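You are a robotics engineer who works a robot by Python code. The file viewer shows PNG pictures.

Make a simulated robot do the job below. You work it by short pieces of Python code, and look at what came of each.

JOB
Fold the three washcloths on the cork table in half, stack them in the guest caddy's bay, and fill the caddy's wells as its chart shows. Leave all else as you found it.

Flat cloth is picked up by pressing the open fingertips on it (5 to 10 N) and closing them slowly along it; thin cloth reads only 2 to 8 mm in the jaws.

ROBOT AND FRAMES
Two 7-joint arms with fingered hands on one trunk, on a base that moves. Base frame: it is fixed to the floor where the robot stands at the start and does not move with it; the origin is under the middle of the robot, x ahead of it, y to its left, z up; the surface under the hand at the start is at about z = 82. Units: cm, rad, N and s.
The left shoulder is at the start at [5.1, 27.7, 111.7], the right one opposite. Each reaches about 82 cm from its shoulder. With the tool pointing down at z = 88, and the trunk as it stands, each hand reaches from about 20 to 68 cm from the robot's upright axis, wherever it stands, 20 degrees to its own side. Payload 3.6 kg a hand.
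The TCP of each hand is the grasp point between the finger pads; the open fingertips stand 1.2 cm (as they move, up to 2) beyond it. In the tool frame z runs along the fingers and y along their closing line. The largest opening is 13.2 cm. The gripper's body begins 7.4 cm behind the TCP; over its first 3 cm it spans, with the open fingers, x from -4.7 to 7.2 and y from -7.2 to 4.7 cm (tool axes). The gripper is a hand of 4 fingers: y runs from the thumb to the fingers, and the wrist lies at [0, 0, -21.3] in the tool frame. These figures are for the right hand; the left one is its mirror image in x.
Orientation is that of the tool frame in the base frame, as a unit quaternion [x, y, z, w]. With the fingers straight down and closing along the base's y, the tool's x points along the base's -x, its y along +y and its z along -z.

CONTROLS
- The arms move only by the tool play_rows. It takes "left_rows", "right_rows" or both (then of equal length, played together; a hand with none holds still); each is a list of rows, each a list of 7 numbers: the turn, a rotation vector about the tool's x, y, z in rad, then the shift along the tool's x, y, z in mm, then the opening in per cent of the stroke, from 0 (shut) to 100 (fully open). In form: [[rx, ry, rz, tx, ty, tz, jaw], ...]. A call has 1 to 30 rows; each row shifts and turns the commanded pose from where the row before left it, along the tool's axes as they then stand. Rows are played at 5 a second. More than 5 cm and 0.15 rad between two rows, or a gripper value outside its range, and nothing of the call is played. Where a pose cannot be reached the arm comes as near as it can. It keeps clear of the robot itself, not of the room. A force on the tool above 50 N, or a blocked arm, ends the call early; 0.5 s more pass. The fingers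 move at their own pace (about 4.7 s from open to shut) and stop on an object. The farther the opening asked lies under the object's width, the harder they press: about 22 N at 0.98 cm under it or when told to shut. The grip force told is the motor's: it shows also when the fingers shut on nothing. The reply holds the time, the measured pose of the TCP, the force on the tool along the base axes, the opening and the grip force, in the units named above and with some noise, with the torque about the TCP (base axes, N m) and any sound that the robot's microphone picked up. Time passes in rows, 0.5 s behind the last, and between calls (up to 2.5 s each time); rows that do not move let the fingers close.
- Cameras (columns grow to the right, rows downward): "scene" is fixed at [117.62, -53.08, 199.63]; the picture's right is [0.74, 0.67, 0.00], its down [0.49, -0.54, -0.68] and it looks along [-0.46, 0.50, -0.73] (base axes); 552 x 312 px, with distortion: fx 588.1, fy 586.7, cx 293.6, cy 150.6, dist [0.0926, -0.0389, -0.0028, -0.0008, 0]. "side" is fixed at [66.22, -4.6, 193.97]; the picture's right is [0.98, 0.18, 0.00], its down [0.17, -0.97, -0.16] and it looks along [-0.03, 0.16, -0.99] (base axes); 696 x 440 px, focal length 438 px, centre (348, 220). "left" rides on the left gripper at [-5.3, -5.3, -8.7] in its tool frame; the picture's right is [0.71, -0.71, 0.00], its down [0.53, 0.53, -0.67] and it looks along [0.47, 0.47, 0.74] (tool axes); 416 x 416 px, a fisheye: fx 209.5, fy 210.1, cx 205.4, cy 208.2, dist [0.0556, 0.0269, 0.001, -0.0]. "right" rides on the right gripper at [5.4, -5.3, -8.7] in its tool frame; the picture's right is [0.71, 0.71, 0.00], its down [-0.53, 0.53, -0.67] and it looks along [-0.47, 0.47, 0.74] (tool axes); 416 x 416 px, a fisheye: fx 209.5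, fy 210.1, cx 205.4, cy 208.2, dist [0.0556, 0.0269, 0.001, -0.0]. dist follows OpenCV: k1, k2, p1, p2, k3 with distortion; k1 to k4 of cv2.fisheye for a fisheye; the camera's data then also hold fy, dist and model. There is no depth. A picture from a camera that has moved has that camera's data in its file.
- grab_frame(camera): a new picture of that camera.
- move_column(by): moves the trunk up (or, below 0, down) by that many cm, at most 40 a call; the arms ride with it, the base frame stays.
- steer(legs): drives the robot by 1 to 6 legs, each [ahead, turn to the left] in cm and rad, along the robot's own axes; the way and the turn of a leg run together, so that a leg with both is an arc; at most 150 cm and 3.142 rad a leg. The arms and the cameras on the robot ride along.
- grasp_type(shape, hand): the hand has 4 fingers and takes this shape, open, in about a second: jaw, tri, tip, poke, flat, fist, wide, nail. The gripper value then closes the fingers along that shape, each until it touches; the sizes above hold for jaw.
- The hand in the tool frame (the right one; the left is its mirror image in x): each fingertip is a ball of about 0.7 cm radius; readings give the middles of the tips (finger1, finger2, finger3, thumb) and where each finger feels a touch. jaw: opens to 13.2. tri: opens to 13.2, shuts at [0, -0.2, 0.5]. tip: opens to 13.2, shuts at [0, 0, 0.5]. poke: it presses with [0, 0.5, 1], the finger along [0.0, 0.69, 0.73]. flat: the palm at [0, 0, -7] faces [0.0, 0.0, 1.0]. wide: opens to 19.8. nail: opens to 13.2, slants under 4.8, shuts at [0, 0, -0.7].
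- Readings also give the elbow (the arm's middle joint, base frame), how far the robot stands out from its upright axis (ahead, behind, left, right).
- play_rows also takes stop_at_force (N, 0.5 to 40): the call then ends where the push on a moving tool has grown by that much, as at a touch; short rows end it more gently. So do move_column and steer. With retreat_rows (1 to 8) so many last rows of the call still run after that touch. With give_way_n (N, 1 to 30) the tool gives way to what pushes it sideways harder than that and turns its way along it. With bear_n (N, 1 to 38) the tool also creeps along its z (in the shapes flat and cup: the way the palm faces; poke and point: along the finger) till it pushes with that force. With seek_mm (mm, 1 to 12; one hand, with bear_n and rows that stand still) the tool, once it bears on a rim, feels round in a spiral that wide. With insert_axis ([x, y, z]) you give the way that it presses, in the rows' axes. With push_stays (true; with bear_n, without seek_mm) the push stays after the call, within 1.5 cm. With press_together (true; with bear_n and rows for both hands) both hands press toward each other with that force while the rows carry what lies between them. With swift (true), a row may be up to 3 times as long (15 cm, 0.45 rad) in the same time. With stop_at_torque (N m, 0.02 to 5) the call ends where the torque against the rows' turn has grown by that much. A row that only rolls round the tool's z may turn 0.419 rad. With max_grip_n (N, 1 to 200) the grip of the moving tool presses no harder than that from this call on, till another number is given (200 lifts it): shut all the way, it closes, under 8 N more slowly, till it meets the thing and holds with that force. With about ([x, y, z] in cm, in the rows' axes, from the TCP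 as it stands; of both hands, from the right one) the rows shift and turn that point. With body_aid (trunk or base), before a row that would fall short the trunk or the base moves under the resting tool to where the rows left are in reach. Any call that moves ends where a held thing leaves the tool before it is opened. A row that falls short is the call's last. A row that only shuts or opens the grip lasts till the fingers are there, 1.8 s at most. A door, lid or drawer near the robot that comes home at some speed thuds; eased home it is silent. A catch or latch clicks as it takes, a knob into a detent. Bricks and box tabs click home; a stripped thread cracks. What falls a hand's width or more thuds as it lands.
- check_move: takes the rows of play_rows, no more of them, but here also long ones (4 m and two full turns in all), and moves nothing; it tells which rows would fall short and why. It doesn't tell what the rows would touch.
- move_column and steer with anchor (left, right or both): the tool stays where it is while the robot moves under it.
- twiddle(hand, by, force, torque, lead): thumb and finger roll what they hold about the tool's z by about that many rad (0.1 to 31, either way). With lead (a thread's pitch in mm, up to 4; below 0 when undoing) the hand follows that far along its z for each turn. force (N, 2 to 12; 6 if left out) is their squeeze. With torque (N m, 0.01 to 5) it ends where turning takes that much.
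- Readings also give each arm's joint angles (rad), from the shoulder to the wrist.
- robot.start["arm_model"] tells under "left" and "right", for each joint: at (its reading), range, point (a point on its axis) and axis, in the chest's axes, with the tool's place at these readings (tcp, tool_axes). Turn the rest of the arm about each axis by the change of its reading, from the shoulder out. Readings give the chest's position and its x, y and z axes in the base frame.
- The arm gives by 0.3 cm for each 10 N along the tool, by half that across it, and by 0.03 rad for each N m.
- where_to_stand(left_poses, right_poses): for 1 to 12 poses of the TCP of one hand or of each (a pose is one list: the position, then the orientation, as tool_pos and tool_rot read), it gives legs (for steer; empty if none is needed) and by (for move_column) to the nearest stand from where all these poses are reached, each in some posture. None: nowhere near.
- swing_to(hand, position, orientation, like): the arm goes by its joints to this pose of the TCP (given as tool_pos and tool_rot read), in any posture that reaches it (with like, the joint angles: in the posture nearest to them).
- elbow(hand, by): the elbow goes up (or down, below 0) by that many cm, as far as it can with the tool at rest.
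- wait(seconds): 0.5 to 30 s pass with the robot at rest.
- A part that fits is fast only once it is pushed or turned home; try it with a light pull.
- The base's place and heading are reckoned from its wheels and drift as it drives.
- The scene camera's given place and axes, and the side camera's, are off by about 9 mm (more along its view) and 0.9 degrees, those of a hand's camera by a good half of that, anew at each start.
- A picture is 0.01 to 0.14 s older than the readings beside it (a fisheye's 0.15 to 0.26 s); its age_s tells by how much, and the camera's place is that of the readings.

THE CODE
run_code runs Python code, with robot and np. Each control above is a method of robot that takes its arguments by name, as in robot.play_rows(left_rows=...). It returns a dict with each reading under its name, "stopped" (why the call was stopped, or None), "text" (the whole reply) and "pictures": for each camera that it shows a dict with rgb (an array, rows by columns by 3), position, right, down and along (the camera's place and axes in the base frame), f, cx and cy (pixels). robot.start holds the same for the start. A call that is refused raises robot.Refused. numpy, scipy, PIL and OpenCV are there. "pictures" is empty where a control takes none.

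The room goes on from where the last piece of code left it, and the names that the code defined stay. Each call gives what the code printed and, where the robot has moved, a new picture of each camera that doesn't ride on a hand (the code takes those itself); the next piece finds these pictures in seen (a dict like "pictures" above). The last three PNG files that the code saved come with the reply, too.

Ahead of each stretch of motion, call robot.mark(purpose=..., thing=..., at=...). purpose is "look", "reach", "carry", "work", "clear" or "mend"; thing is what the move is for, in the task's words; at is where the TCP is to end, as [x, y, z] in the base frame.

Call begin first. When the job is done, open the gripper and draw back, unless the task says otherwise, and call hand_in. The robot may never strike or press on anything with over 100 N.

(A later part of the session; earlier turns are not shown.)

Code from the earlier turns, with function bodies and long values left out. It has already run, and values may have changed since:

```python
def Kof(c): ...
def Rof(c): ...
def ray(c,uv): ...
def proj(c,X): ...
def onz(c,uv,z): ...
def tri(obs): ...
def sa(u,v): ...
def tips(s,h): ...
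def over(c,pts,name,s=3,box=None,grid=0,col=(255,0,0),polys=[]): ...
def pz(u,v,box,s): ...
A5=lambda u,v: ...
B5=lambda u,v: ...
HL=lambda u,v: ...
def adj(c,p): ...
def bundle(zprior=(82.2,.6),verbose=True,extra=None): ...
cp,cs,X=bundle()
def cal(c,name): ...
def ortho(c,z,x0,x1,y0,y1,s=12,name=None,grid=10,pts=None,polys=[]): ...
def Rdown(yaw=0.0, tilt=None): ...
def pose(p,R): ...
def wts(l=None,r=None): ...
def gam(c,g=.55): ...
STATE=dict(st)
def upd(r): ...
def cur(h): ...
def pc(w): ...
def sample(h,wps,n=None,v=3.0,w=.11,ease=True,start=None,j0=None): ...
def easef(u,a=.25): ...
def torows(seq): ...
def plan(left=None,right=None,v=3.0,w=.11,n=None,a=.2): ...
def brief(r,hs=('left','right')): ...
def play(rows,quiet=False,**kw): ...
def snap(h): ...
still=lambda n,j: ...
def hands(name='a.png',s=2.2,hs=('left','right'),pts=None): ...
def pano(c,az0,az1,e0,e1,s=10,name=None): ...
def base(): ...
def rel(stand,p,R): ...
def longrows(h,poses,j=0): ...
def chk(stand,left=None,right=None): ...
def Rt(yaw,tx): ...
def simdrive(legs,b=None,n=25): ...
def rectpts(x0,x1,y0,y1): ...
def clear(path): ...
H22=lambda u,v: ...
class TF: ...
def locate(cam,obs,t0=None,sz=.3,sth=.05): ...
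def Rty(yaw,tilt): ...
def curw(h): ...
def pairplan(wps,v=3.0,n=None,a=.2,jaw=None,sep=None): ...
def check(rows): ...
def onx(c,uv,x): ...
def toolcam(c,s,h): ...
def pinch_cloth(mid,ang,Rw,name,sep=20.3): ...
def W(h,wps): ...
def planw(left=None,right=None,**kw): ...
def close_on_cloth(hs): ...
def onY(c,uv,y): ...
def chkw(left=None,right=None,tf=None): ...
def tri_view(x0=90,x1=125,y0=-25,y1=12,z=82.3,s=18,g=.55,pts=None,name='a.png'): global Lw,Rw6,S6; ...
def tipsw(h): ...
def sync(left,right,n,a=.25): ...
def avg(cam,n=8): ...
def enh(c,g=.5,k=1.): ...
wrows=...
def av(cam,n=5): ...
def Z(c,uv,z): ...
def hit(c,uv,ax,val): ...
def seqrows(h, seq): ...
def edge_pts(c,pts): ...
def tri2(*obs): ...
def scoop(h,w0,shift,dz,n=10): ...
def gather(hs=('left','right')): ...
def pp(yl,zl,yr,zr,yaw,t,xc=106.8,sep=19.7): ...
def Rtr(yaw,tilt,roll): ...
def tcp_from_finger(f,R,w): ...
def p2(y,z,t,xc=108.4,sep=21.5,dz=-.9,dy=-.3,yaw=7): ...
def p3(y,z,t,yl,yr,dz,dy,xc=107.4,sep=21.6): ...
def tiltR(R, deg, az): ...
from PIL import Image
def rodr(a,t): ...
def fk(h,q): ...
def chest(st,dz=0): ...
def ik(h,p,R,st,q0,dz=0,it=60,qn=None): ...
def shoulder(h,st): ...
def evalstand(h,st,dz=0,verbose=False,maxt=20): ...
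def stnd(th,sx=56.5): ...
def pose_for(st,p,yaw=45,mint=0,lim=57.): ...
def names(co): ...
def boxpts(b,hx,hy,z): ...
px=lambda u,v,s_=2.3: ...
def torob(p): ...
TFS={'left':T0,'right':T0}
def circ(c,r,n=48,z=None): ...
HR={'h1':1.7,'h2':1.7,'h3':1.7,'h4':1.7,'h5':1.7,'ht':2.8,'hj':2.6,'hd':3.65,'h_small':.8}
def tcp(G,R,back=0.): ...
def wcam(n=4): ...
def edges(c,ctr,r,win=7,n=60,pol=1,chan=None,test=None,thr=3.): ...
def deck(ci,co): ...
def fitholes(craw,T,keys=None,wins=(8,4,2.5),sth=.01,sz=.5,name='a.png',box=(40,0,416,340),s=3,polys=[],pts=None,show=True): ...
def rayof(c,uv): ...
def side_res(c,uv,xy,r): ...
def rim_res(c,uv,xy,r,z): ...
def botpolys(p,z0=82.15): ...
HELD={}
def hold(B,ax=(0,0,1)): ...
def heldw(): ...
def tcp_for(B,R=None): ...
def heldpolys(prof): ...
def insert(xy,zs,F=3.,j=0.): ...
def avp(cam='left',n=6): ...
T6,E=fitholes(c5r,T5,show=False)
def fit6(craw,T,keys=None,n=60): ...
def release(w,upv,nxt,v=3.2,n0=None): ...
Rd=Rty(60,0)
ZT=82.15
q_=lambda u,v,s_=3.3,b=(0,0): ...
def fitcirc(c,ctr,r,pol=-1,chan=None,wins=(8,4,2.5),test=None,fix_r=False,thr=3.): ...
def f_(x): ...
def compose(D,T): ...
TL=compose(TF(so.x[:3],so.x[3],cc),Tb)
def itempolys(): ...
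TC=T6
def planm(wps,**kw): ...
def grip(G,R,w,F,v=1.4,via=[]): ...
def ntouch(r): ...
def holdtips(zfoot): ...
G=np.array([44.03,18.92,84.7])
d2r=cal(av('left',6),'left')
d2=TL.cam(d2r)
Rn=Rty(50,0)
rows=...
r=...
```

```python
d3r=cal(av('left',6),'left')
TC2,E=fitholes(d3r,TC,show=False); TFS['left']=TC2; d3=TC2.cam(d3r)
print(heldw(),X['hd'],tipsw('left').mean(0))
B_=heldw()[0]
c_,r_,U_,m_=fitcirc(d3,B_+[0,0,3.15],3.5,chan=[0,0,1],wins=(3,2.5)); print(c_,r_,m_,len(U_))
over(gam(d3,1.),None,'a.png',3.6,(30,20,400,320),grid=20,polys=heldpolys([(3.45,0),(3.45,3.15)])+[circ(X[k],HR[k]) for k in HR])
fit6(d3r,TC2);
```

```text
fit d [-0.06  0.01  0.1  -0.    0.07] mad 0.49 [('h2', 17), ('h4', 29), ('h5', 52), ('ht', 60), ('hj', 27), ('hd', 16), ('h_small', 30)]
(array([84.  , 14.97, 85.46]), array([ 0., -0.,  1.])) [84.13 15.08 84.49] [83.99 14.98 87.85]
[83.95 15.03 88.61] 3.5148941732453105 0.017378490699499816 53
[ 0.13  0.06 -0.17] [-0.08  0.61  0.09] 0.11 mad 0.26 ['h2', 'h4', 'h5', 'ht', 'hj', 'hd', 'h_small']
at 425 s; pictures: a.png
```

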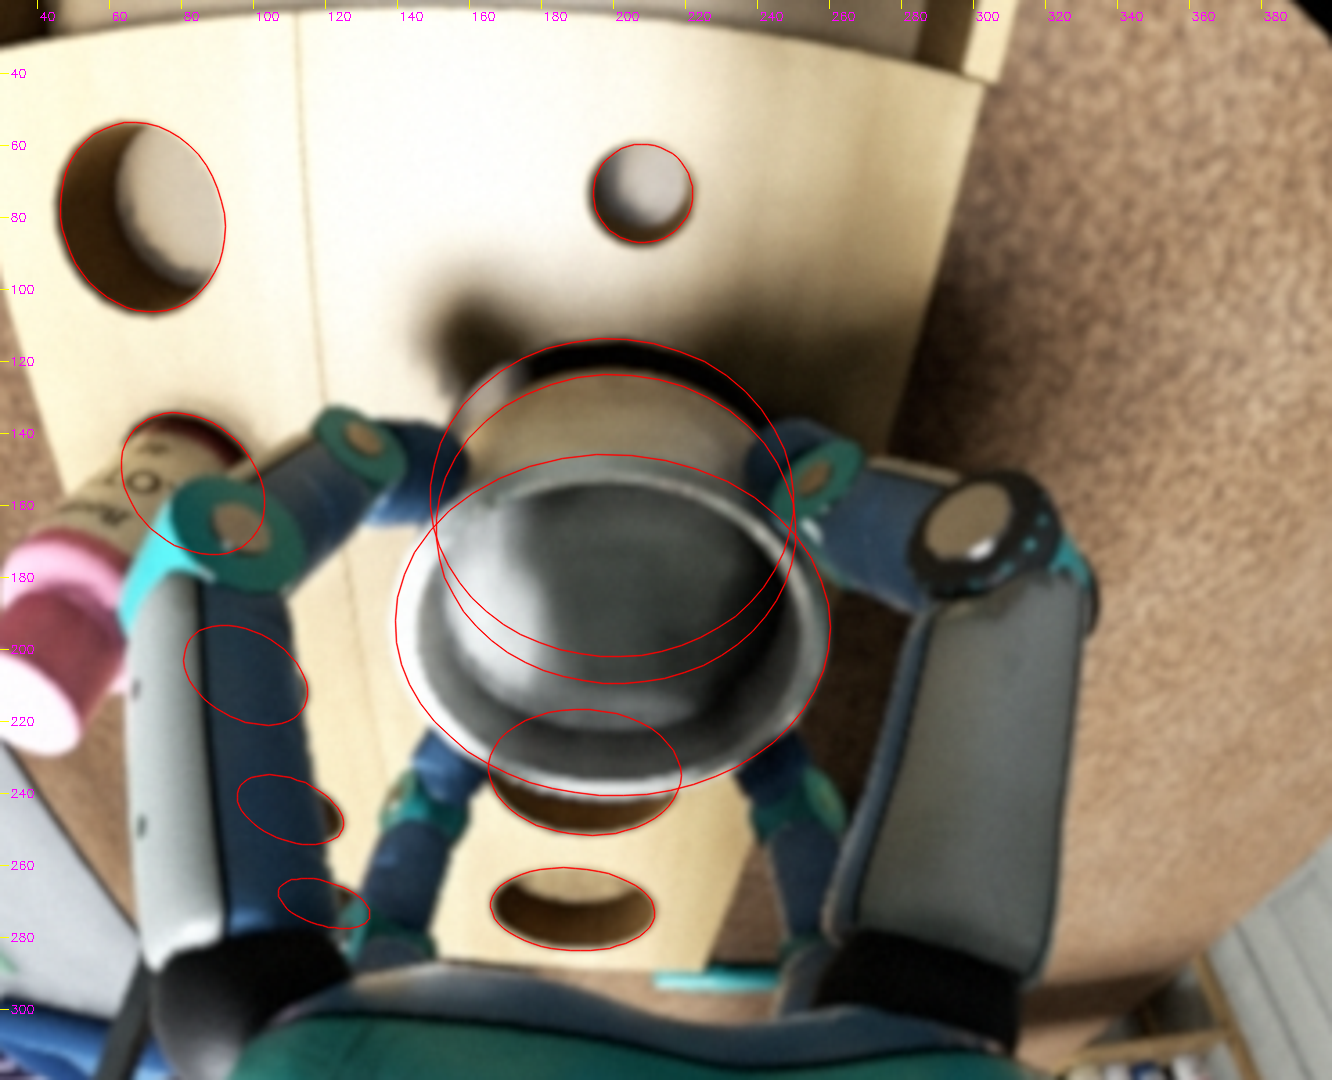

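```python
def refine(craw,T,keys=None):
    """set TFS so that the held foot's world place agrees with a 6-dof fit of the rims"""
    Tn,E=fitholes(craw,T,keys,show=False); c=Tn.cam(craw); c6=fit6(craw,Tn,keys); TFS['left']=Tn
    B,ax=heldw(); M=Rof(c6).T@Rof(c); B6=c6['position']+M@(B-c['position'])
    Tn=TF(Tn.t+B6-B,Tn.th,Tn.c); TFS['left']=Tn; print('foot',B.round(2),'->',B6.round(2)); return Tn
TC=refine(d3r,TC2)
r=insert(X['hd'][:2],[85.1,84.8,84.55,84.3,84.0,83.65,83.3,83.05,82.85,82.7,82.55,82.4,82.25],F=3.5)
```

```text
fit d [-0.   -0.    0.   -0.    0.07] mad 0.49 [('h2', 17), ('h4', 29), ('h5', 52), ('ht', 60), ('hj', 27), ('hd', 16), ('h_small', 30)]
[ 0.13  0.06 -0.17] [-0.08  0.61  0.1 ] 0.11 mad 0.26 ['h2', 'h4', 'h5', 'ht', 'hj', 'hd', 'h_small']
foot [84.   14.97 85.46] -> [84.   15.   85.37]
t 426.9 stopped stopped in row 9 (left hand): the force on the tool changed by as much as was asked; the commanded pose now lies on the row's line, as far along as the tool got F [-0.1, 0.0, -0.1] w 6.3 foot [84.19 15.08 83.22] [('left_touch', [[-3.33, 0.01, 0.5], [-0.01, 3.38, 0.48], [3.42, 0.0, 0.54], [0.06, -3.39, 0.51]]), ('stopped in row 9 (left hand)', "the force on the tool changed by as much as was asked; the commanded pose now lies on the row's line, as far along as the tool got")]
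at 427 s; pictures: scene, side
```

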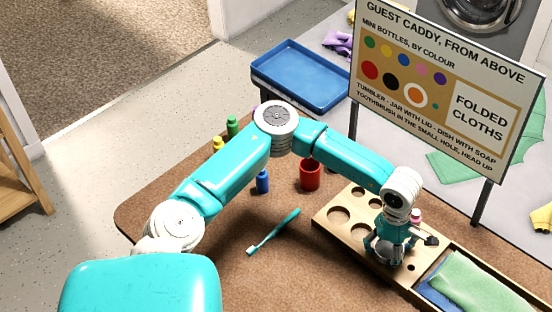

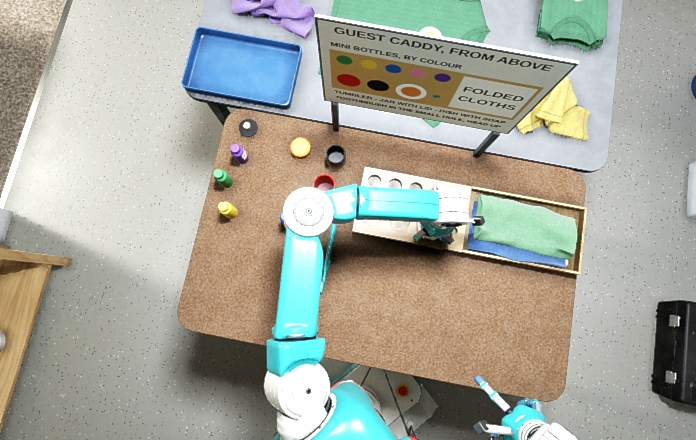

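```python
d4r=cal(av('left',6),'left')
Tn,E=fitholes(d4r,TC,show=False); d4=fit6(d4r,Tn); TFS['left']=Tn
print(heldw(),tipsw('left'))
over(gam(d4,1.),None,'a.png',3.6,(0,20,370,320),grid=20,polys=heldpolys([(3.45,3.15)])+[circ(X[k],HR[k]) for k in HR]+[circ(X[k],HR[k],z=82.7) for k in('h5','ht','h_small')])
d3=fit6(d3r,TC2)
for nm,c_,pts_ in(('h5',d3,[(120,200),(150,258),(195,283)]),('ht',d3,[(575,901),(530,893)])):
    for u in pts_:
        uv=q_(*u,3.6,(30,20)); zs=np.arange(81.5,84,.02); e=[abs(rim_res(c_,uv,X[nm][:2],HR[nm]+.02,z_)) for z_ in zs]; print(nm,zs[int(np.argmin(e))].round(2))
```

```text
fit d [-0.02 -0.02 -0.01  0.    0.49] mad 0.29 [('h4', 22), ('h5', 60), ('ht', 37), ('hj', 47), ('hd', 11), ('h_small', 35)]
[ 0.08  0.13 -0.01] [-0.47  0.35  0.15] 0.21 mad 0.23 ['h4', 'h5', 'ht', 'hj', 'h_small']
(array([84.17, 15.06, 83.21]), array([0., 0., 1.])) [[86.59 18.01 85.6 ]
 [81.27 17.48 85.67]
 [81.67 12.2  85.56]
 [87.07 12.64 85.55]]
[ 0.13  0.06 -0.17] [-0.08  0.61  0.09] 0.11 mad 0.26 ['h2', 'h4', 'h5', 'ht', 'hj', 'hd', 'h_small']
h5 82.32
h5 82.26
h5 82.4
ht 82.46
ht 82.54
at 427 s; pictures: a.png
```

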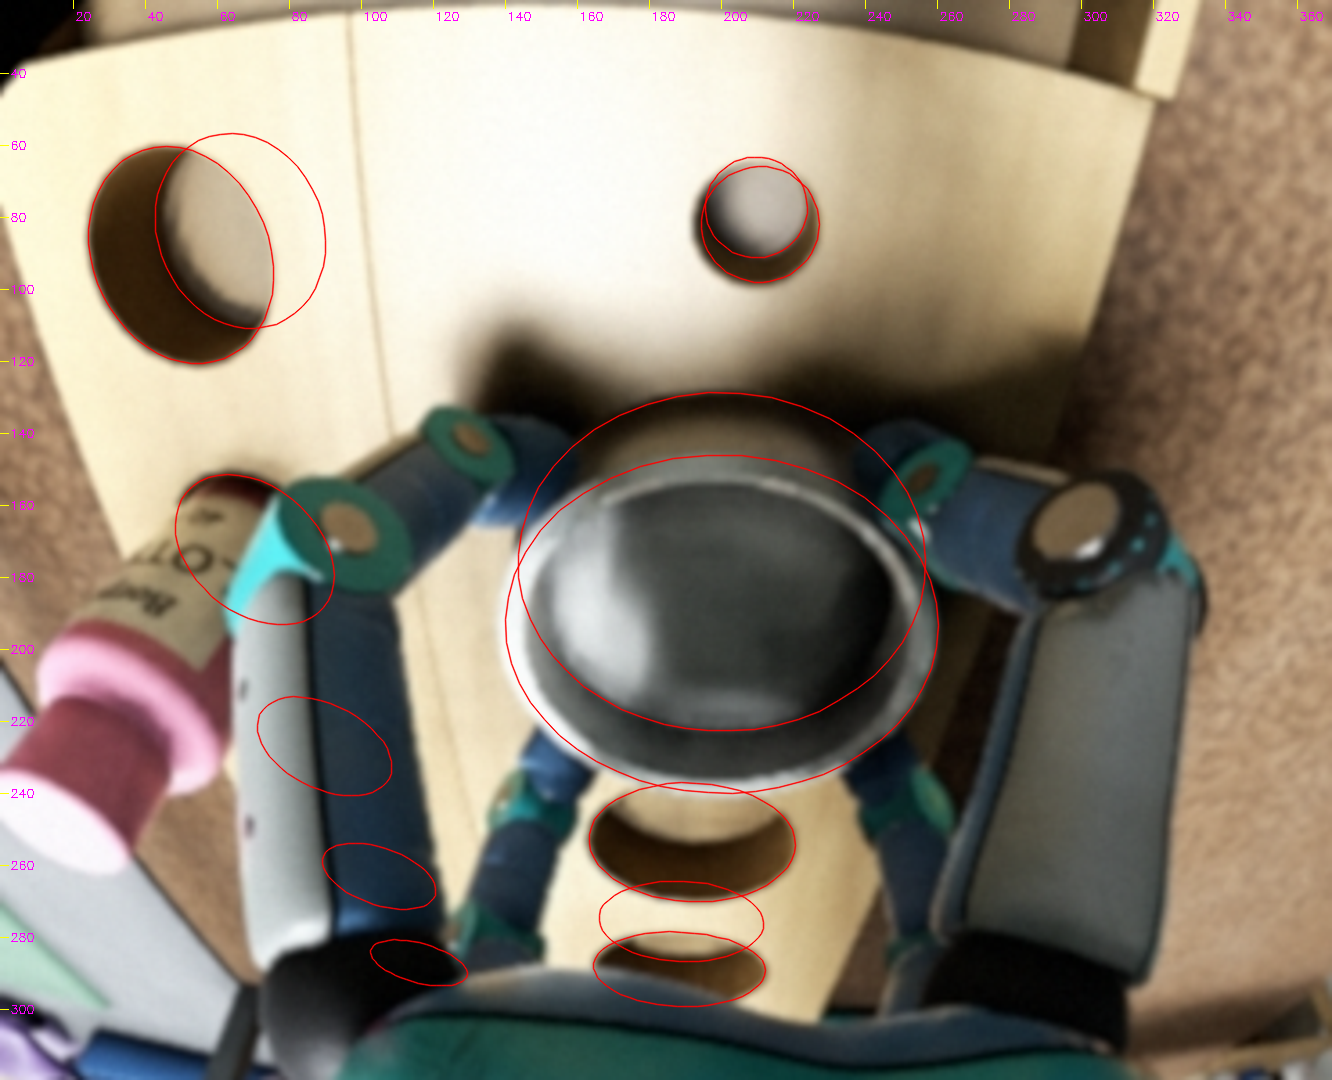

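```python
TFS['left']=TC
def leave(w,dz,nxt,thing,nthing,nat,v=3.3,lean=(0,0)):
    p,R=curw('left'); T=TFS['left']; u=np.array([lean[0],lean[1],dz])
    rows=None
    robot.mark(purpose='clear',thing=thing,at=[float(x) for x in T.o(p+u)])
    r=play({'left_rows':still(1,pc(w))},quiet=True); print('opened',r['left_gripper_width'],r['stopped'],r['left_contact_force'],r.get('left_touch'),[(k,r[k]) for k in r if 'sound' in k or 'heard' in k])
    p,R=curw('left')
    rows=planm([(T,p+u*.55,R,pc(w)),(T,p+u,R,pc(w))]+nxt,v=v); print(len(rows['left_rows']),'rows')
    if check(rows):
        if nthing: robot.mark(purpose='reach',thing=nthing,at=[float(x) for x in nat])
        return play(rows)
Rs_=Rty(55,0)
r=leave(8.2,5.6,[(TC,(74,17,93.8),Rn,pc(7.6)),(TL,(55,27.5,93.2),Rs_,pc(7.3)),(TL,np.r_[X['soap'][:2],90.0],Rs_,pc(7.3))],'soap dish','soap',TL.o(np.r_[X['soap'][:2],83.65]))
TFS['left']=TL
```

```text
opened 8.36 None [0.2, 0.0, 1.4] [[-5.03, 0.27, 1.28], [-0.1, 5.32, 1.35], None, None] []
18 rows
['every row is in reach']
t 432.5 stopped: None
  left pos [46.49, 31.0, 90.09] rot [-0.465, 0.885, 0.0, -0.001] F [0.2, 0.1, 0.1] w 7.42 gf 0.1 elb [41.39, 2.79, 116.3]
  + left joints allow a turn about the tool's z of [1.047, -4.887]
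at 433 s; pictures: scene, side
```

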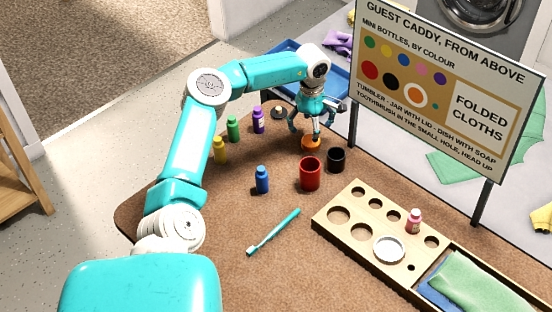

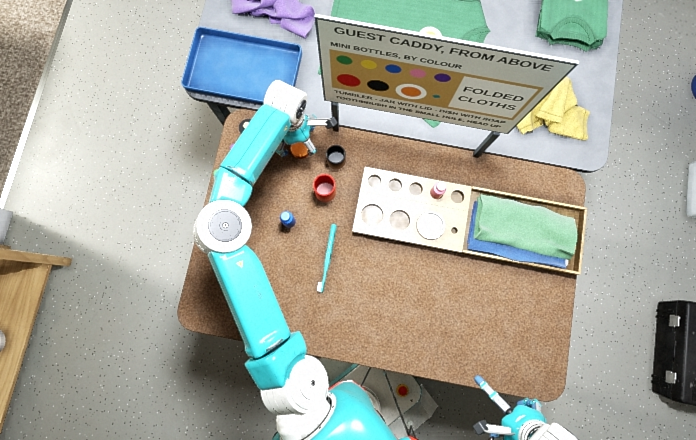

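```python
s1r=cal(av('left',6),'left'); s1=TL.cam(s1r)
for z_ in (83.5,83.8):
    cs_,rs_,Us,m_=fitcirc(s1,np.r_[X['soap'][:2],z_],2.65,chan=[.3,.7,0]); print('soap',cs_,rs_,m_)
over(gam(s1,1.),None,'a.png',3.3,(0,0,416,320),grid=20,polys=itempolys()+[circ(X['knob'],2.4,z=82.6)])
print(curw('left')[0],STATE['left_joint angles'])
```

```text
soap [46.85 30.09 83.5 ] 2.7471909841998072 0.012937377196629907
soap [47.   30.11 83.8 ] 2.695134574709424 0.01275568131772209
[47.21 30.07 89.95] [0.881, 1.738, -1.164, 1.063, -1.208, 1.37, -1.902]
at 433 s; pictures: a.png
```

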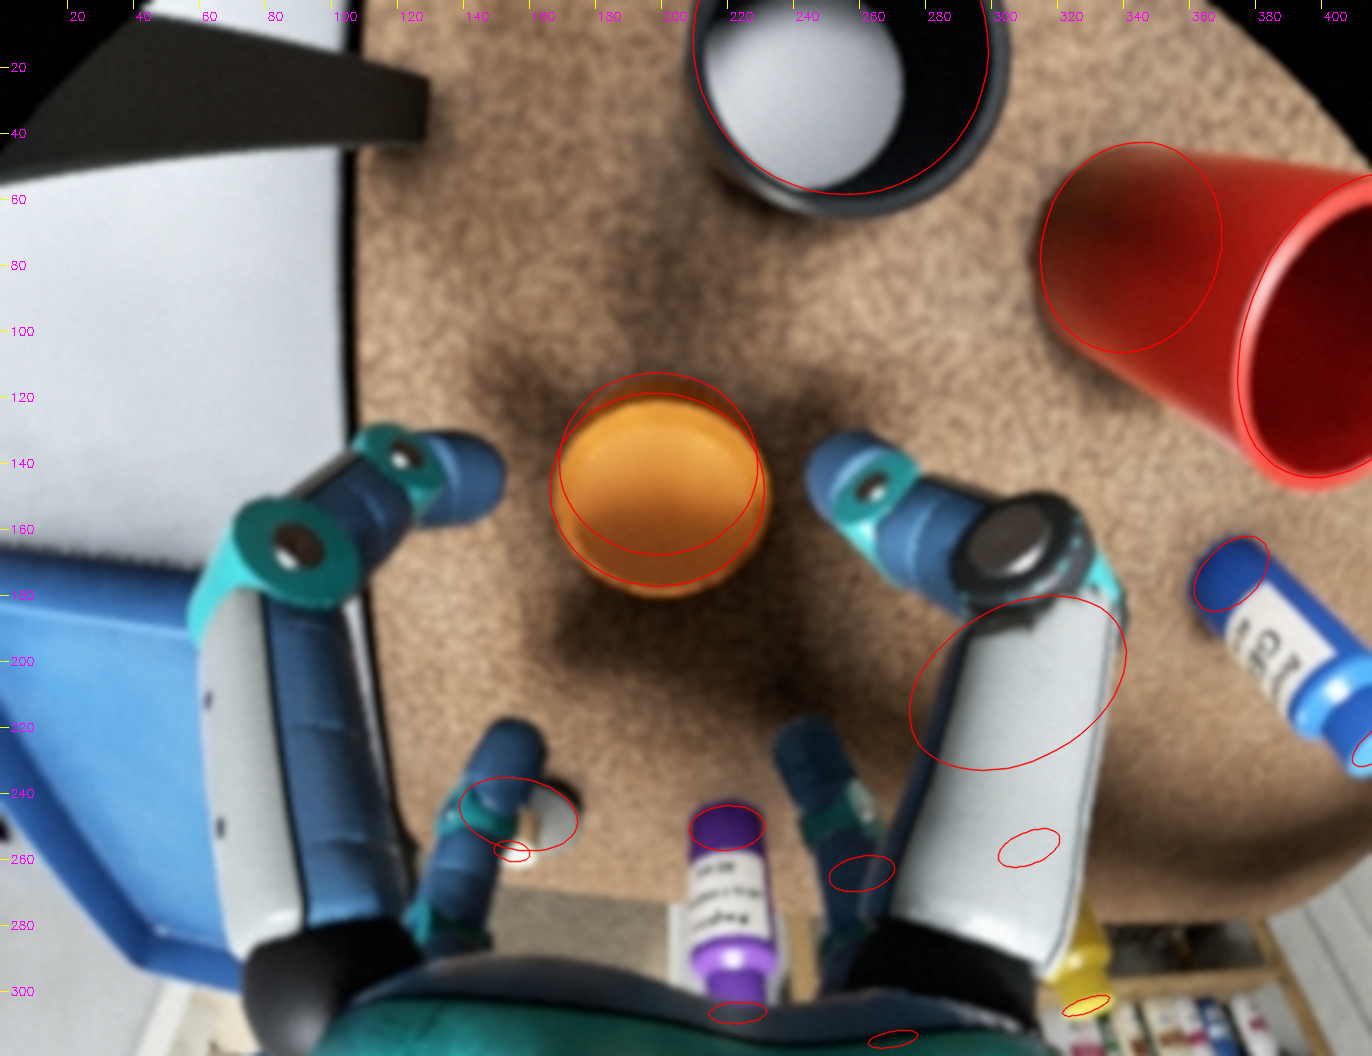

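```python
G=np.array([47.18,30.14,83.35])
robot.mark(purpose='reach',thing='soap',at=[float(x) for x in TL.o(tcp(G,Rs_))])
r=grip(G,Rs_,6.9,7)
if not r['stopped'] and ntouch(r)==4 and 4.4<r['left_gripper_width']<5.5:
    holdtips(82.35); HELD['B']=np.array([0,0,HELD['B'][2]]); HELD['ax']=np.array([0,0,-1.])
    rows=planm([(TL,tcp_for([47.2,30.1,86.0],Rs_),Rs_,0),(TL,tcp_for([50.5,28.8,90.3],Rs_),Rs_,0),(TC,tcp_for([68,18.5,90.8],Rn),Rn,0),(TC,tcp_for([81,15.3,89.2],Rn),Rn,0),(TC,tcp_for([X['hd'][0]+.15,X['hd'][1],86.7],Rn),Rn,0)],v=3.0)
    HELD['R']=Rn
    print(len(rows['left_rows']))
    if check(rows):
        robot.mark(purpose='carry',thing='soap to the dish',at=[float(x) for x in TC.o(tcp_for([*X['hd'][:2],85.6]))])
        r=play(rows); TFS['left']=TC
```

```text
t 435.4 stopped None w 4.76 gf 7.7 F [0.3, 0.1, 0.2] touch [[-2.67, 0.03, 0.51], [-0.01, 2.72, 0.53], [2.6, -0.01, 0.4], [-0.03, -2.44, 0.46]] tips [[-3.07, -0.01, 0.54], [0.02, 3.12, 0.54], [3.04, 0.06, 0.47], [0.01, -2.87, 0.44]]
held at [47.05 30.24 83.36] [0.   0.07 1.5 ]
20
['every row is in reach']
t 439.7 stopped: None
  left pos [83.42, 16.84, 88.37] rot [-0.428, 0.904, -0.002, 0.001] F [0.0, -0.1, -0.3] w 4.76 gf 7.4 elb [55.48, 9.01, 112.2]
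  + left_touch [[-2.7, -0.01, 0.44], [-0.03, 2.7, 0.57], [2.62, -0.01, 0.47], [0.0, -2.53, 0.51]]
  + left joints allow a turn about the tool's z of [2.094, -3.84]
at 440 s; pictures: scene, side
```

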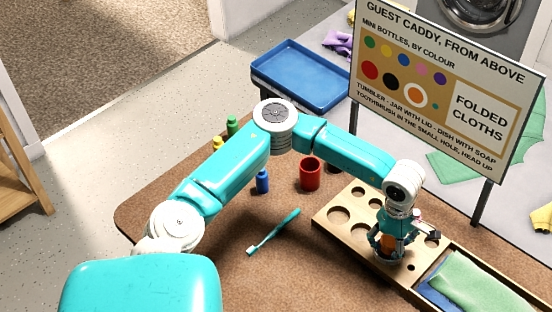

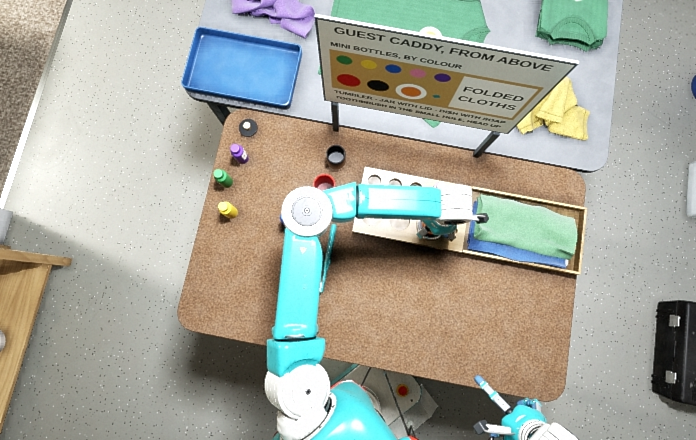

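```python
s2r=cal(av('left',6),'left')
keys_=[k for k in HR if k not in('hd','h4')]
Tn,E=fitholes(s2r,TC,keys_,show=False); s2=fit6(s2r,Tn,keys_); TFS['left']=Tn
print(heldw(),tipsw('left').mean(0))
over(gam(s2,1.),None,'a.png',3.6,(20,20,390,320),grid=20,polys=[circ(X[k],HR[k]) for k in HR]+[circ(X['hd'],3.5,z=85.6),circ(X['hd'],3.08,z=85.6)])
over(gam(Tn.cam(s2r),.8),None,'b.png',7,(120,95,285,260),grid=20,polys=heldpolys([(2.65,0),(2.65,1.6)]))
```

```text
fit d [-0.24 -0.1   0.28 -0.    0.14] mad 0.49 [('h2', 11), ('h5', 45), ('ht', 60), ('hj', 30), ('h_small', 35)]
[ 0.14  0.14 -0.17] [-0.4   0.59  0.08] 0.05 mad 0.14 ['h5', 'ht', 'hj', 'h_small']
(array([84.16, 15.15, 87.03]), array([-0.,  0.,  1.])) [84.09 15.2  88.03]
at 440 s; pictures: a.png, b.png
```

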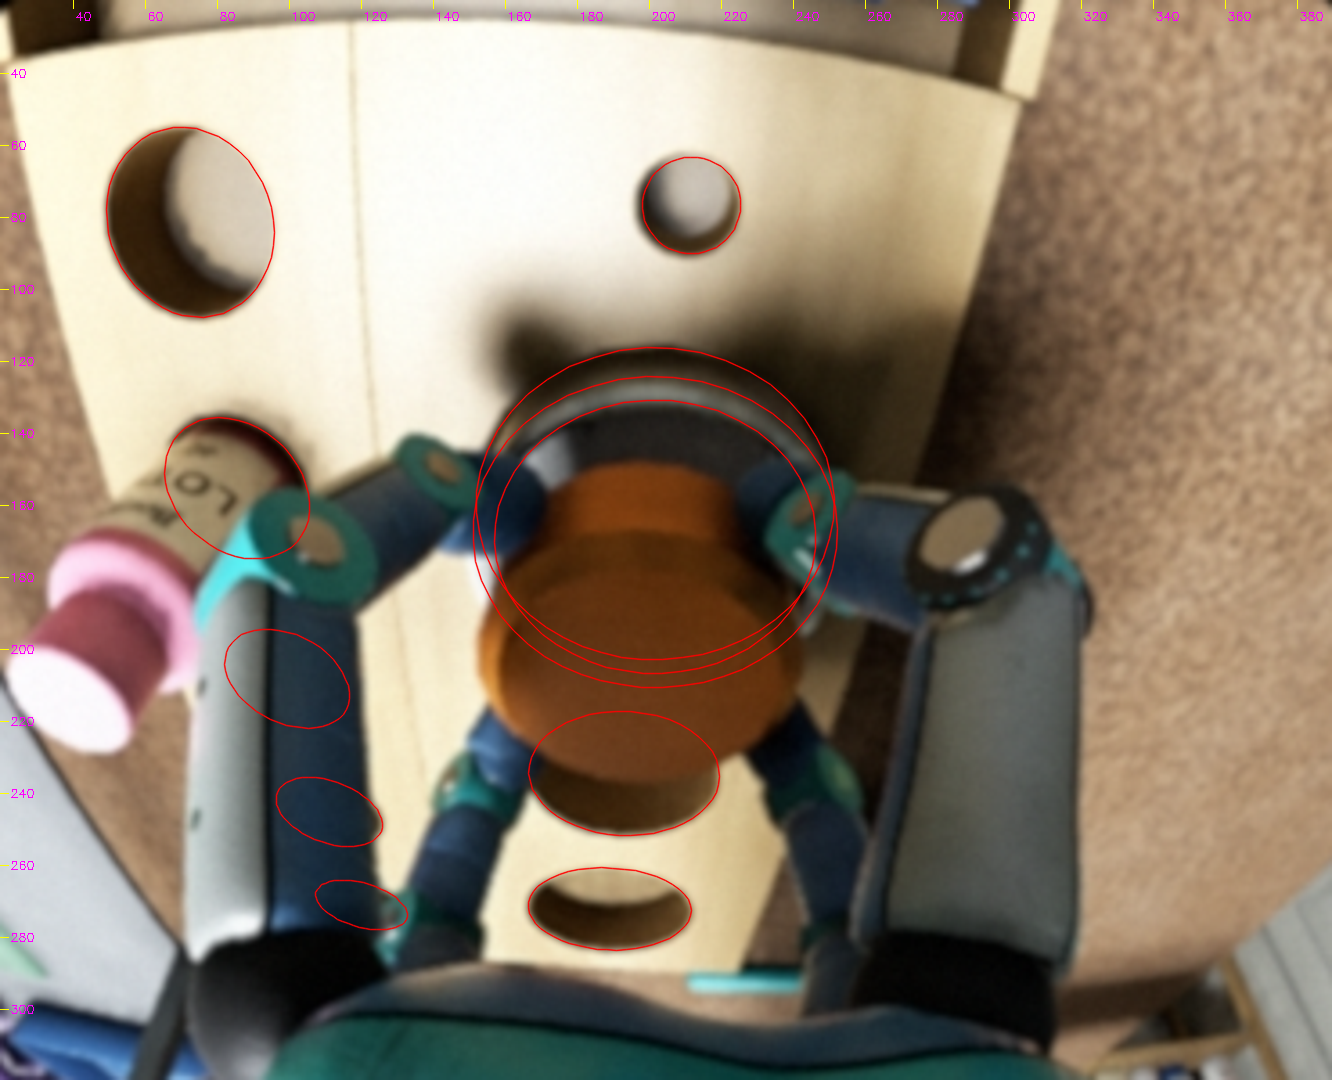

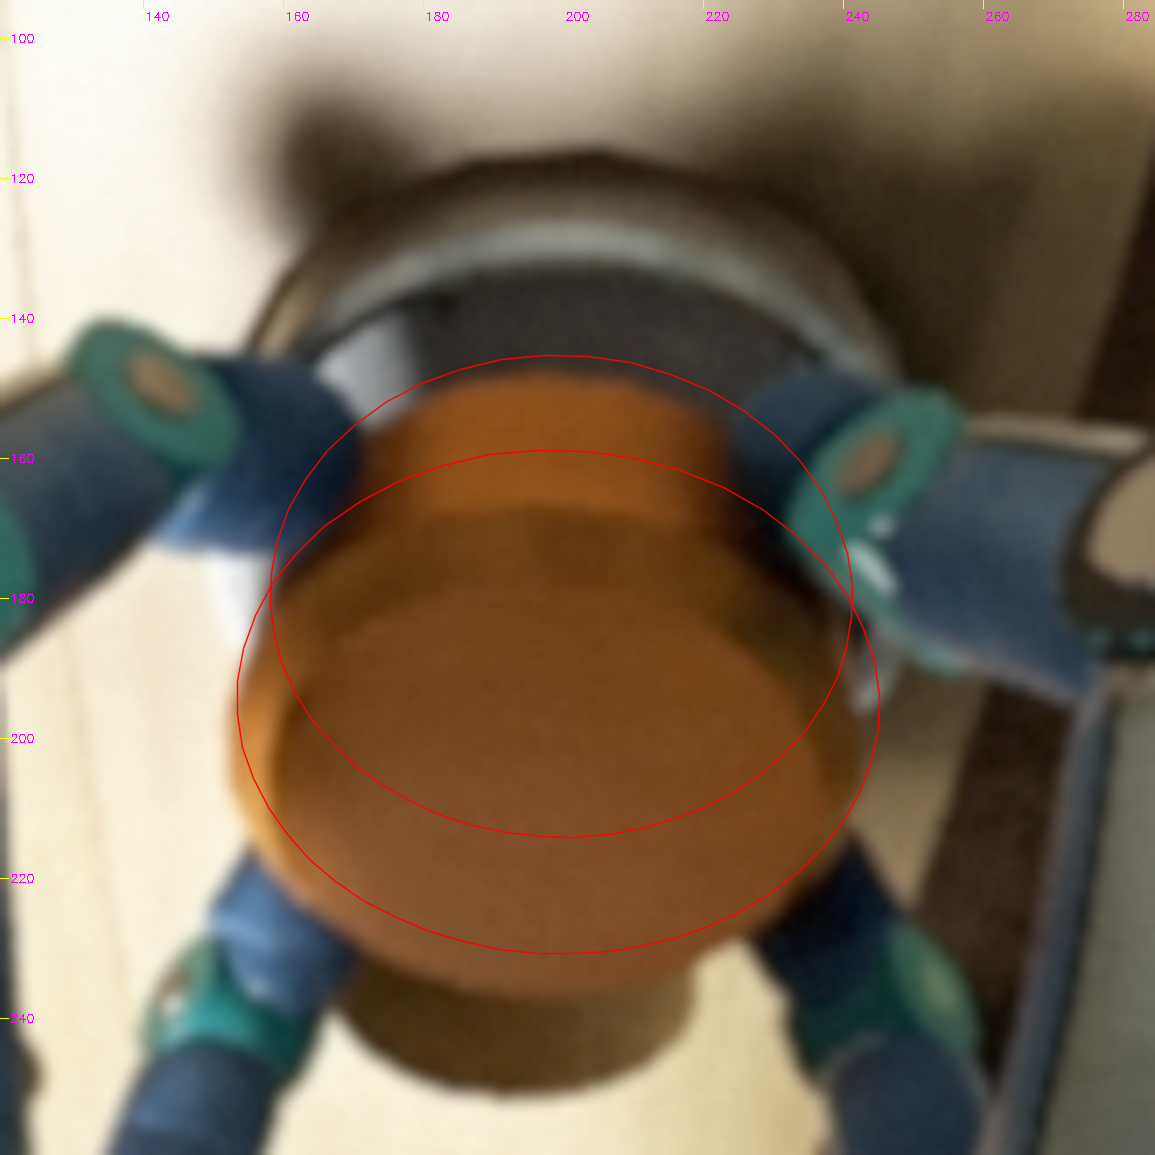

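```python
f0=heldw()[0]
r=insert(f0[:2]+[.13,-.17],[f0[2]-d for d in (.35,.7,.95,1.15,1.3,1.45,1.6,1.75,1.9)],F=2.5)
```

```text
t 441.2 stopped stopped in row 5 (left hand): the force on the tool changed by as much as was asked; the commanded pose now lies on the row's line, as far along as the tool got F [0.3, -0.1, -0.1] w 4.79 foot [84.27 14.95 86.19] [('left_touch', [[-2.65, 0.05, 0.45], [-0.05, 2.65, 0.51], [2.57, -0.05, 0.51], [-0.03, -2.52, 0.51]]), ('stopped in row 5 (left hand)', "the force on the tool changed by as much as was asked; the commanded pose now lies on the row's line, as far along as the tool got")]
at 441 s; pictures: scene, side
```

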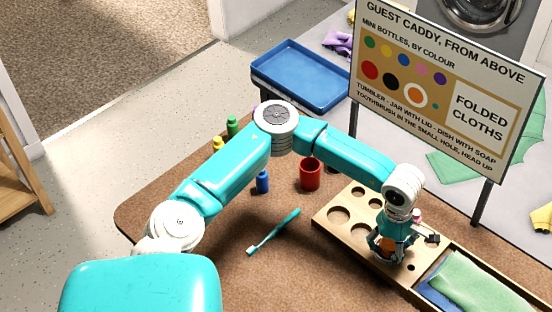

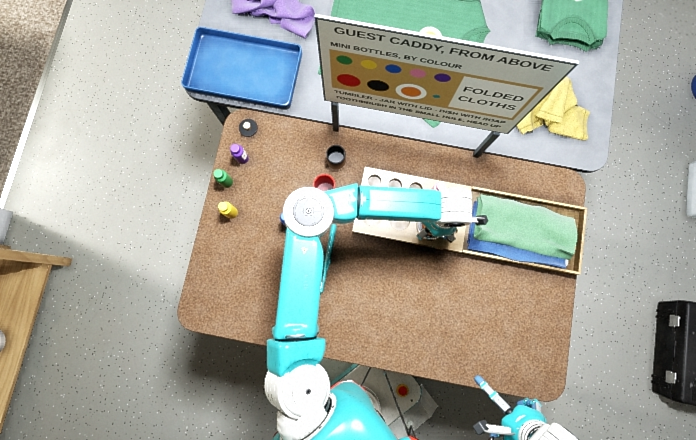

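```python
s3r=cal(av('left',6),'left')
Tn,E=fitholes(s3r,Tn,keys_,show=False); s3=fit6(s3r,Tn,keys_); TFS['left']=Tn
print(heldw(),tipsw('left').mean(0))
im=np.hstack([over(gam(s3,.7),None,None,5.5,(120,100,285,260),grid=20),over(gam(s3,.7),None,None,5.5,(120,100,285,260),polys=[circ(X['hd'],3.66),circ(X['hd'],3.5,z=85.8),circ(X['hd'],3.08,z=85.8),circ(X['hd'],2.65,z=86.2),circ(X['hd'],2.65,z=88.)])]); Image.fromarray(im).save('a.png')
```

```text
fit d [ 0.22  0.09 -0.23 -0.    0.22] mad 0.60 [('h5', 59), ('ht', 59), ('hj', 34), ('h_small', 36)]
[ 0.11  0.18 -0.11] [-0.49  0.48  0.18] 0.02 mad 0.22 ['h5', 'ht', 'hj', 'h_small']
(array([84.49, 15.04, 85.96]), array([ 0., -0.,  1.])) [84.43 15.08 86.97]
at 441 s; pictures: a.png
```

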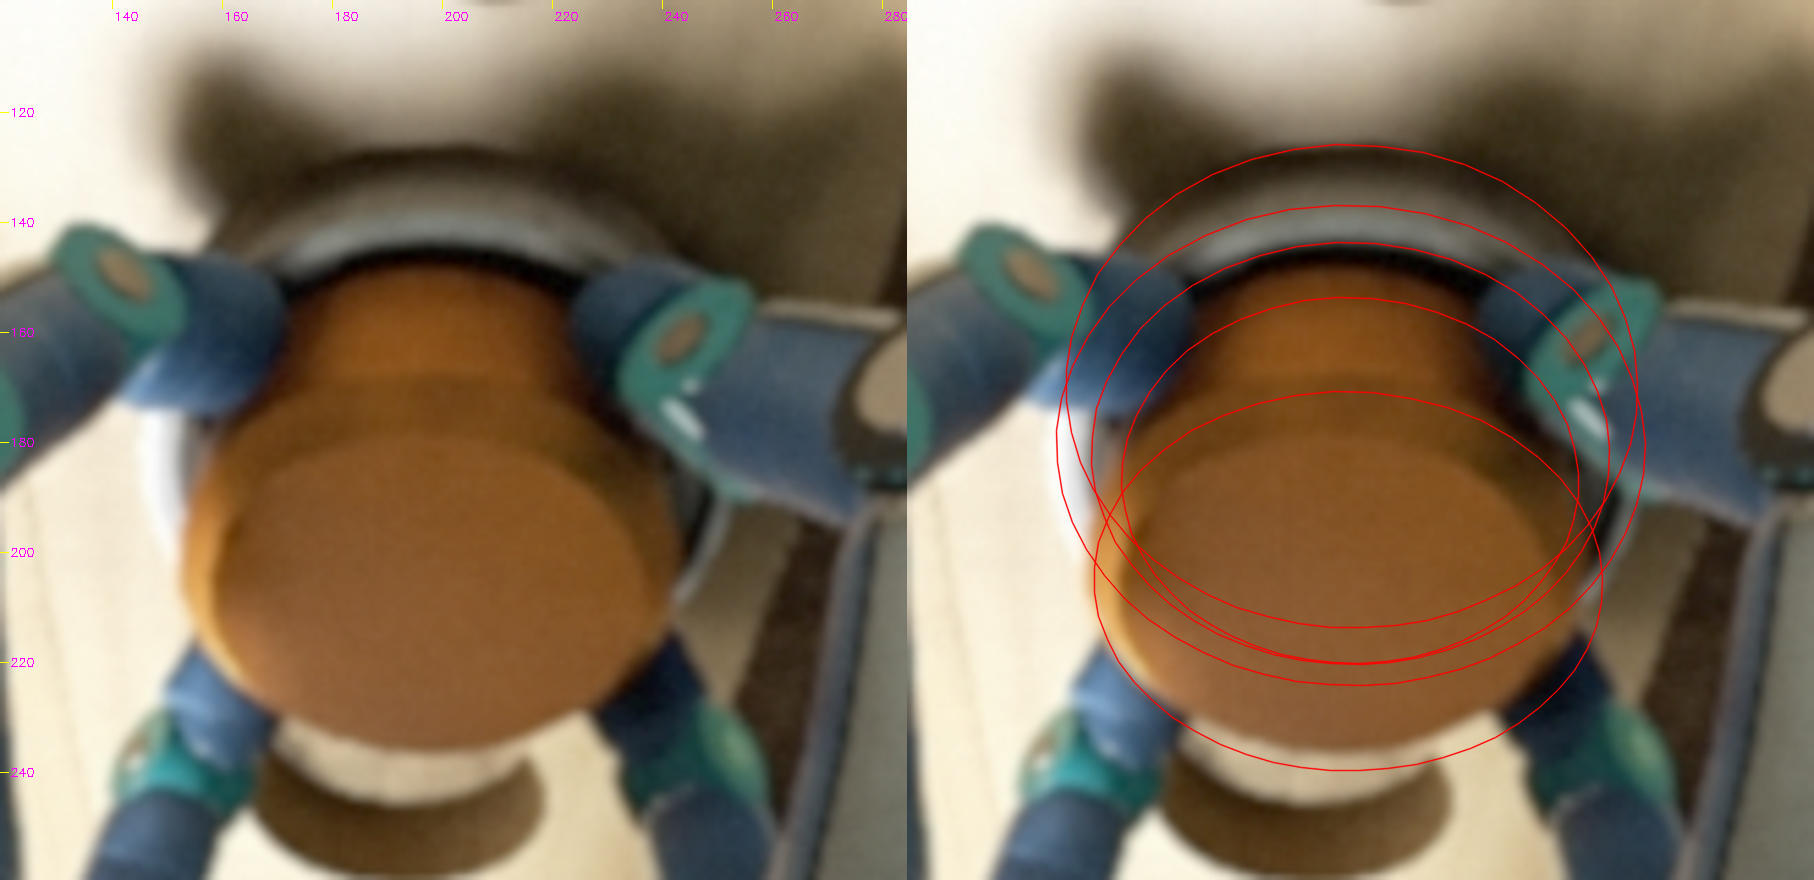

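```python
robot.mark(purpose='carry',thing='soap into the dish',at=[float(x) for x in cur('left')[0]+[-.2,0,0]])
r=play({'left_rows':wrows('left',[-.2,-.02,0],1,0.)+still(1,0.)+still(1,pc(6.2))})
print(r['text'][-400:])
```

```text
t 442.8 stopped: None
  left pos [83.33, 16.61, 87.51] rot [-0.428, 0.904, 0.002, -0.001] F [0.1, 0.0, 0.2] w 6.26 gf 0.1 elb [55.5, 8.99, 111.83]
  + left_mean force [0.4, 0.03, 0.98]
  + right_mean force [0.18, -0.27, -0.09]
  + left joints allow a turn about the tool's z of [2.094, -3.84]
1.885, 0.675, -1.297, 1.976, 1.92, -1.508, 1.682]
right_elbow: [124.4, -41.59, 123.3]
left joints allow a turn about the tool's z of: [2.094, -3.84]
trunk travel left (down, up): [-37.8, 29.8]
robot x, y, heading: [77.0, -44.51, 0.828]
stands out: [57.0, 26.0, 59.0, 38.0]
chest position: [77.91, -43.62, 110.03]
chest axes: [[0.6734, 0.7376, -0.049], [-0.7385, 0.6743, 0.0], [0.033, 0.0362, 0.9988]]
at 443 s; pictures: scene, side
```

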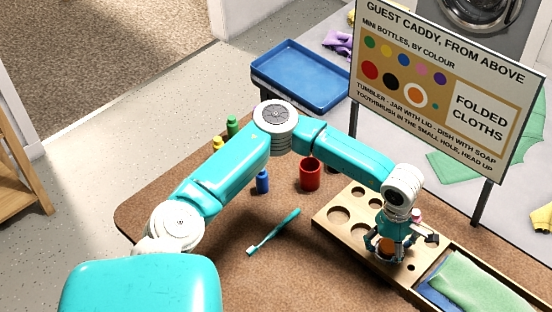

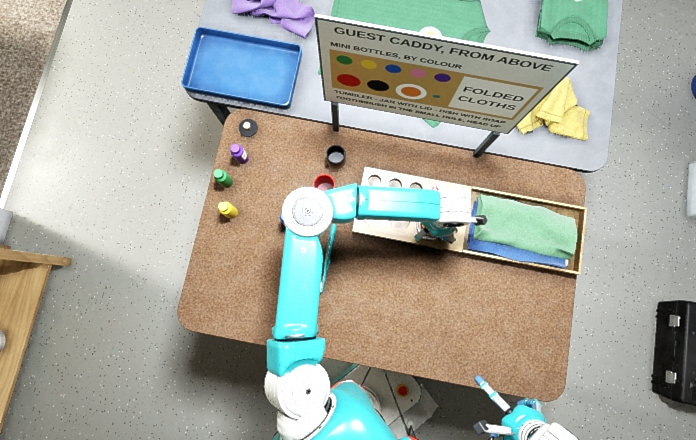

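```python
s4r=cal(av('left',6),'left')
Tn,E=fitholes(s4r,Tn,keys_,show=False); s4=fit6(s4r,Tn,keys_); TFS['left']=Tn; TC=Tn
print(tipsw('left').mean(0))
im=np.hstack([over(gam(s4,.7),None,None,5.5,(120,100,285,260),grid=20),over(gam(s4,.7),None,None,5.5,(120,100,285,260),polys=[circ(X['hd'],3.66),circ(X['hd'],3.5,z=85.8),circ(X['hd'],3.08,z=85.8),circ(X['hd'],2.3,z=85.2)])]); Image.fromarray(im).save('a.png')
```

```text
fit d [-0.02 -0.01  0.02  0.    0.15] mad 0.53 [('h2', 12), ('h5', 60), ('ht', 60), ('hj', 50), ('h_small', 33)]
[ 0.11  0.22 -0.09] [-0.66  0.43  0.21] 0.04 mad 0.22 ['h2', 'h5', 'ht', 'hj', 'h_small']
[84.15 15.03 86.97]
at 443 s; pictures: a.png
```

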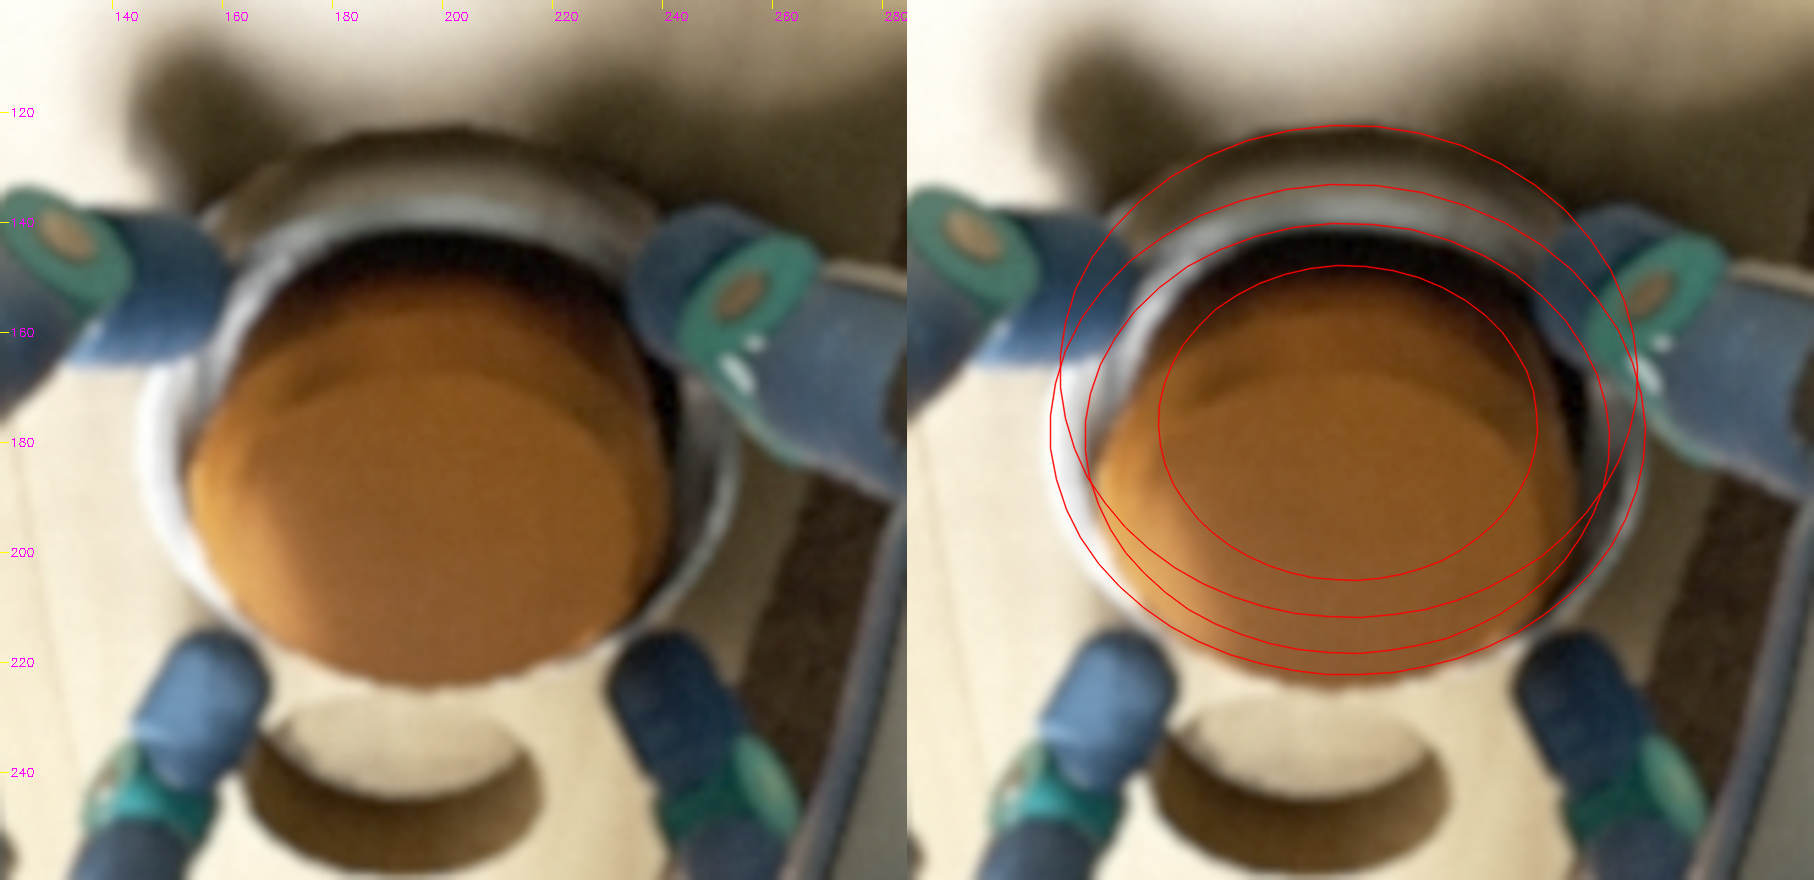

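```python
def settle(rows,n=1):
    rows['left_rows']+=still(n,rows['left_rows'][-1][6]); return rows
Rj=tiltR(Rty(47,0),5,270)
p,R=curw('left')
Gj=np.r_[X['jar'][:2],86.3]
robot.mark(purpose='reach',thing='black jar',at=[float(x) for x in TL.o(tcp(Gj,Rj))])
rows=settle(planm([(TC,p+[0,0,3],R,pc(6.2)),(TC,p+[-2,.3,5.8],R,pc(6.3)),(TL,(63,25.5,93.4),Rj,pc(6.8)),(TL,tcp(Gj,Rj,5.5),Rj,pc(6.8))],v=3.2))
print(len(rows['left_rows']))
if check(rows): r=play(rows); TFS['left']=TL
```

```text
15
['every row is in reach']
t 446.1 stopped: None
  left pos [56.4, 29.55, 92.38] rot [-0.398, 0.916, 0.04, 0.018] F [0.1, 0.0, 0.3] w 6.75 gf 0.0 elb [41.79, 2.81, 117.3]
  + left joints allow a turn about the tool's z of [1.222, -4.538]
at 446 s; pictures: scene, side
```

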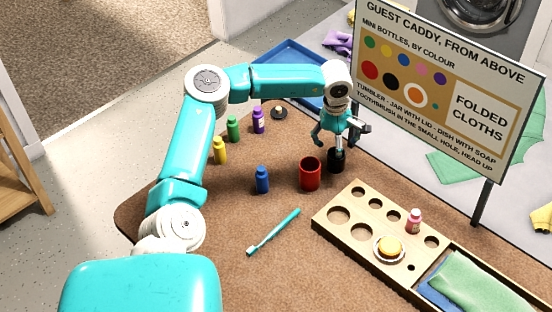

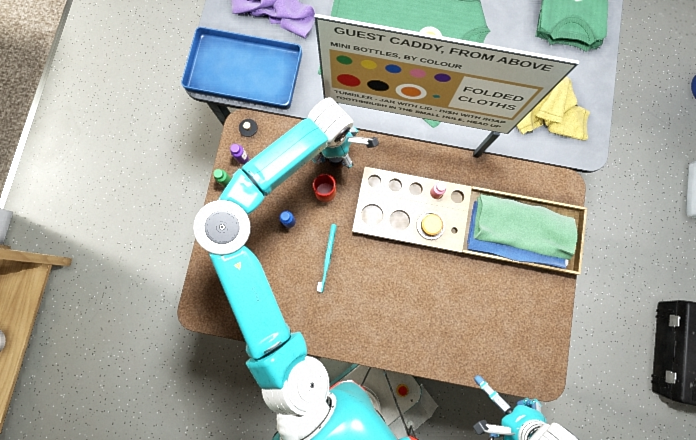

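```python
j1r=cal(av('left',6),'left'); j1=TL.cam(j1r)
for z_ in (86.7,86.95,87.2):
    cs_,rs_,Us,m_=fitcirc(j1,np.r_[X['jar'][:2],z_],2.42,pol=1,chan=[.6,.4,0],wins=(6,3,2.5)); print('jar',cs_,rs_,m_)
over(gam(j1,.8),None,'a.png',3.3,(0,0,416,320),grid=20,polys=itempolys()+[circ(X['jar'],2.42,z=ZT)]+[circ(X[k],HR[k]) for k in HR])
print(curw('left')[0],STATE['left_joint angles'])
```

```text
jar [56.8  28.95 86.7 ] 2.574590380466483 0.01478264799143858
jar [56.94 28.93 86.95] 2.531490096471624 0.015488000799130042
jar [57.07 28.91 87.2 ] 2.4884752683996982 0.015324290084097303
[57.1  28.54 92.24] [0.991, 1.749, -1.115, 1.386, -1.36, 1.349, -1.682]
at 446 s; pictures: a.png
```

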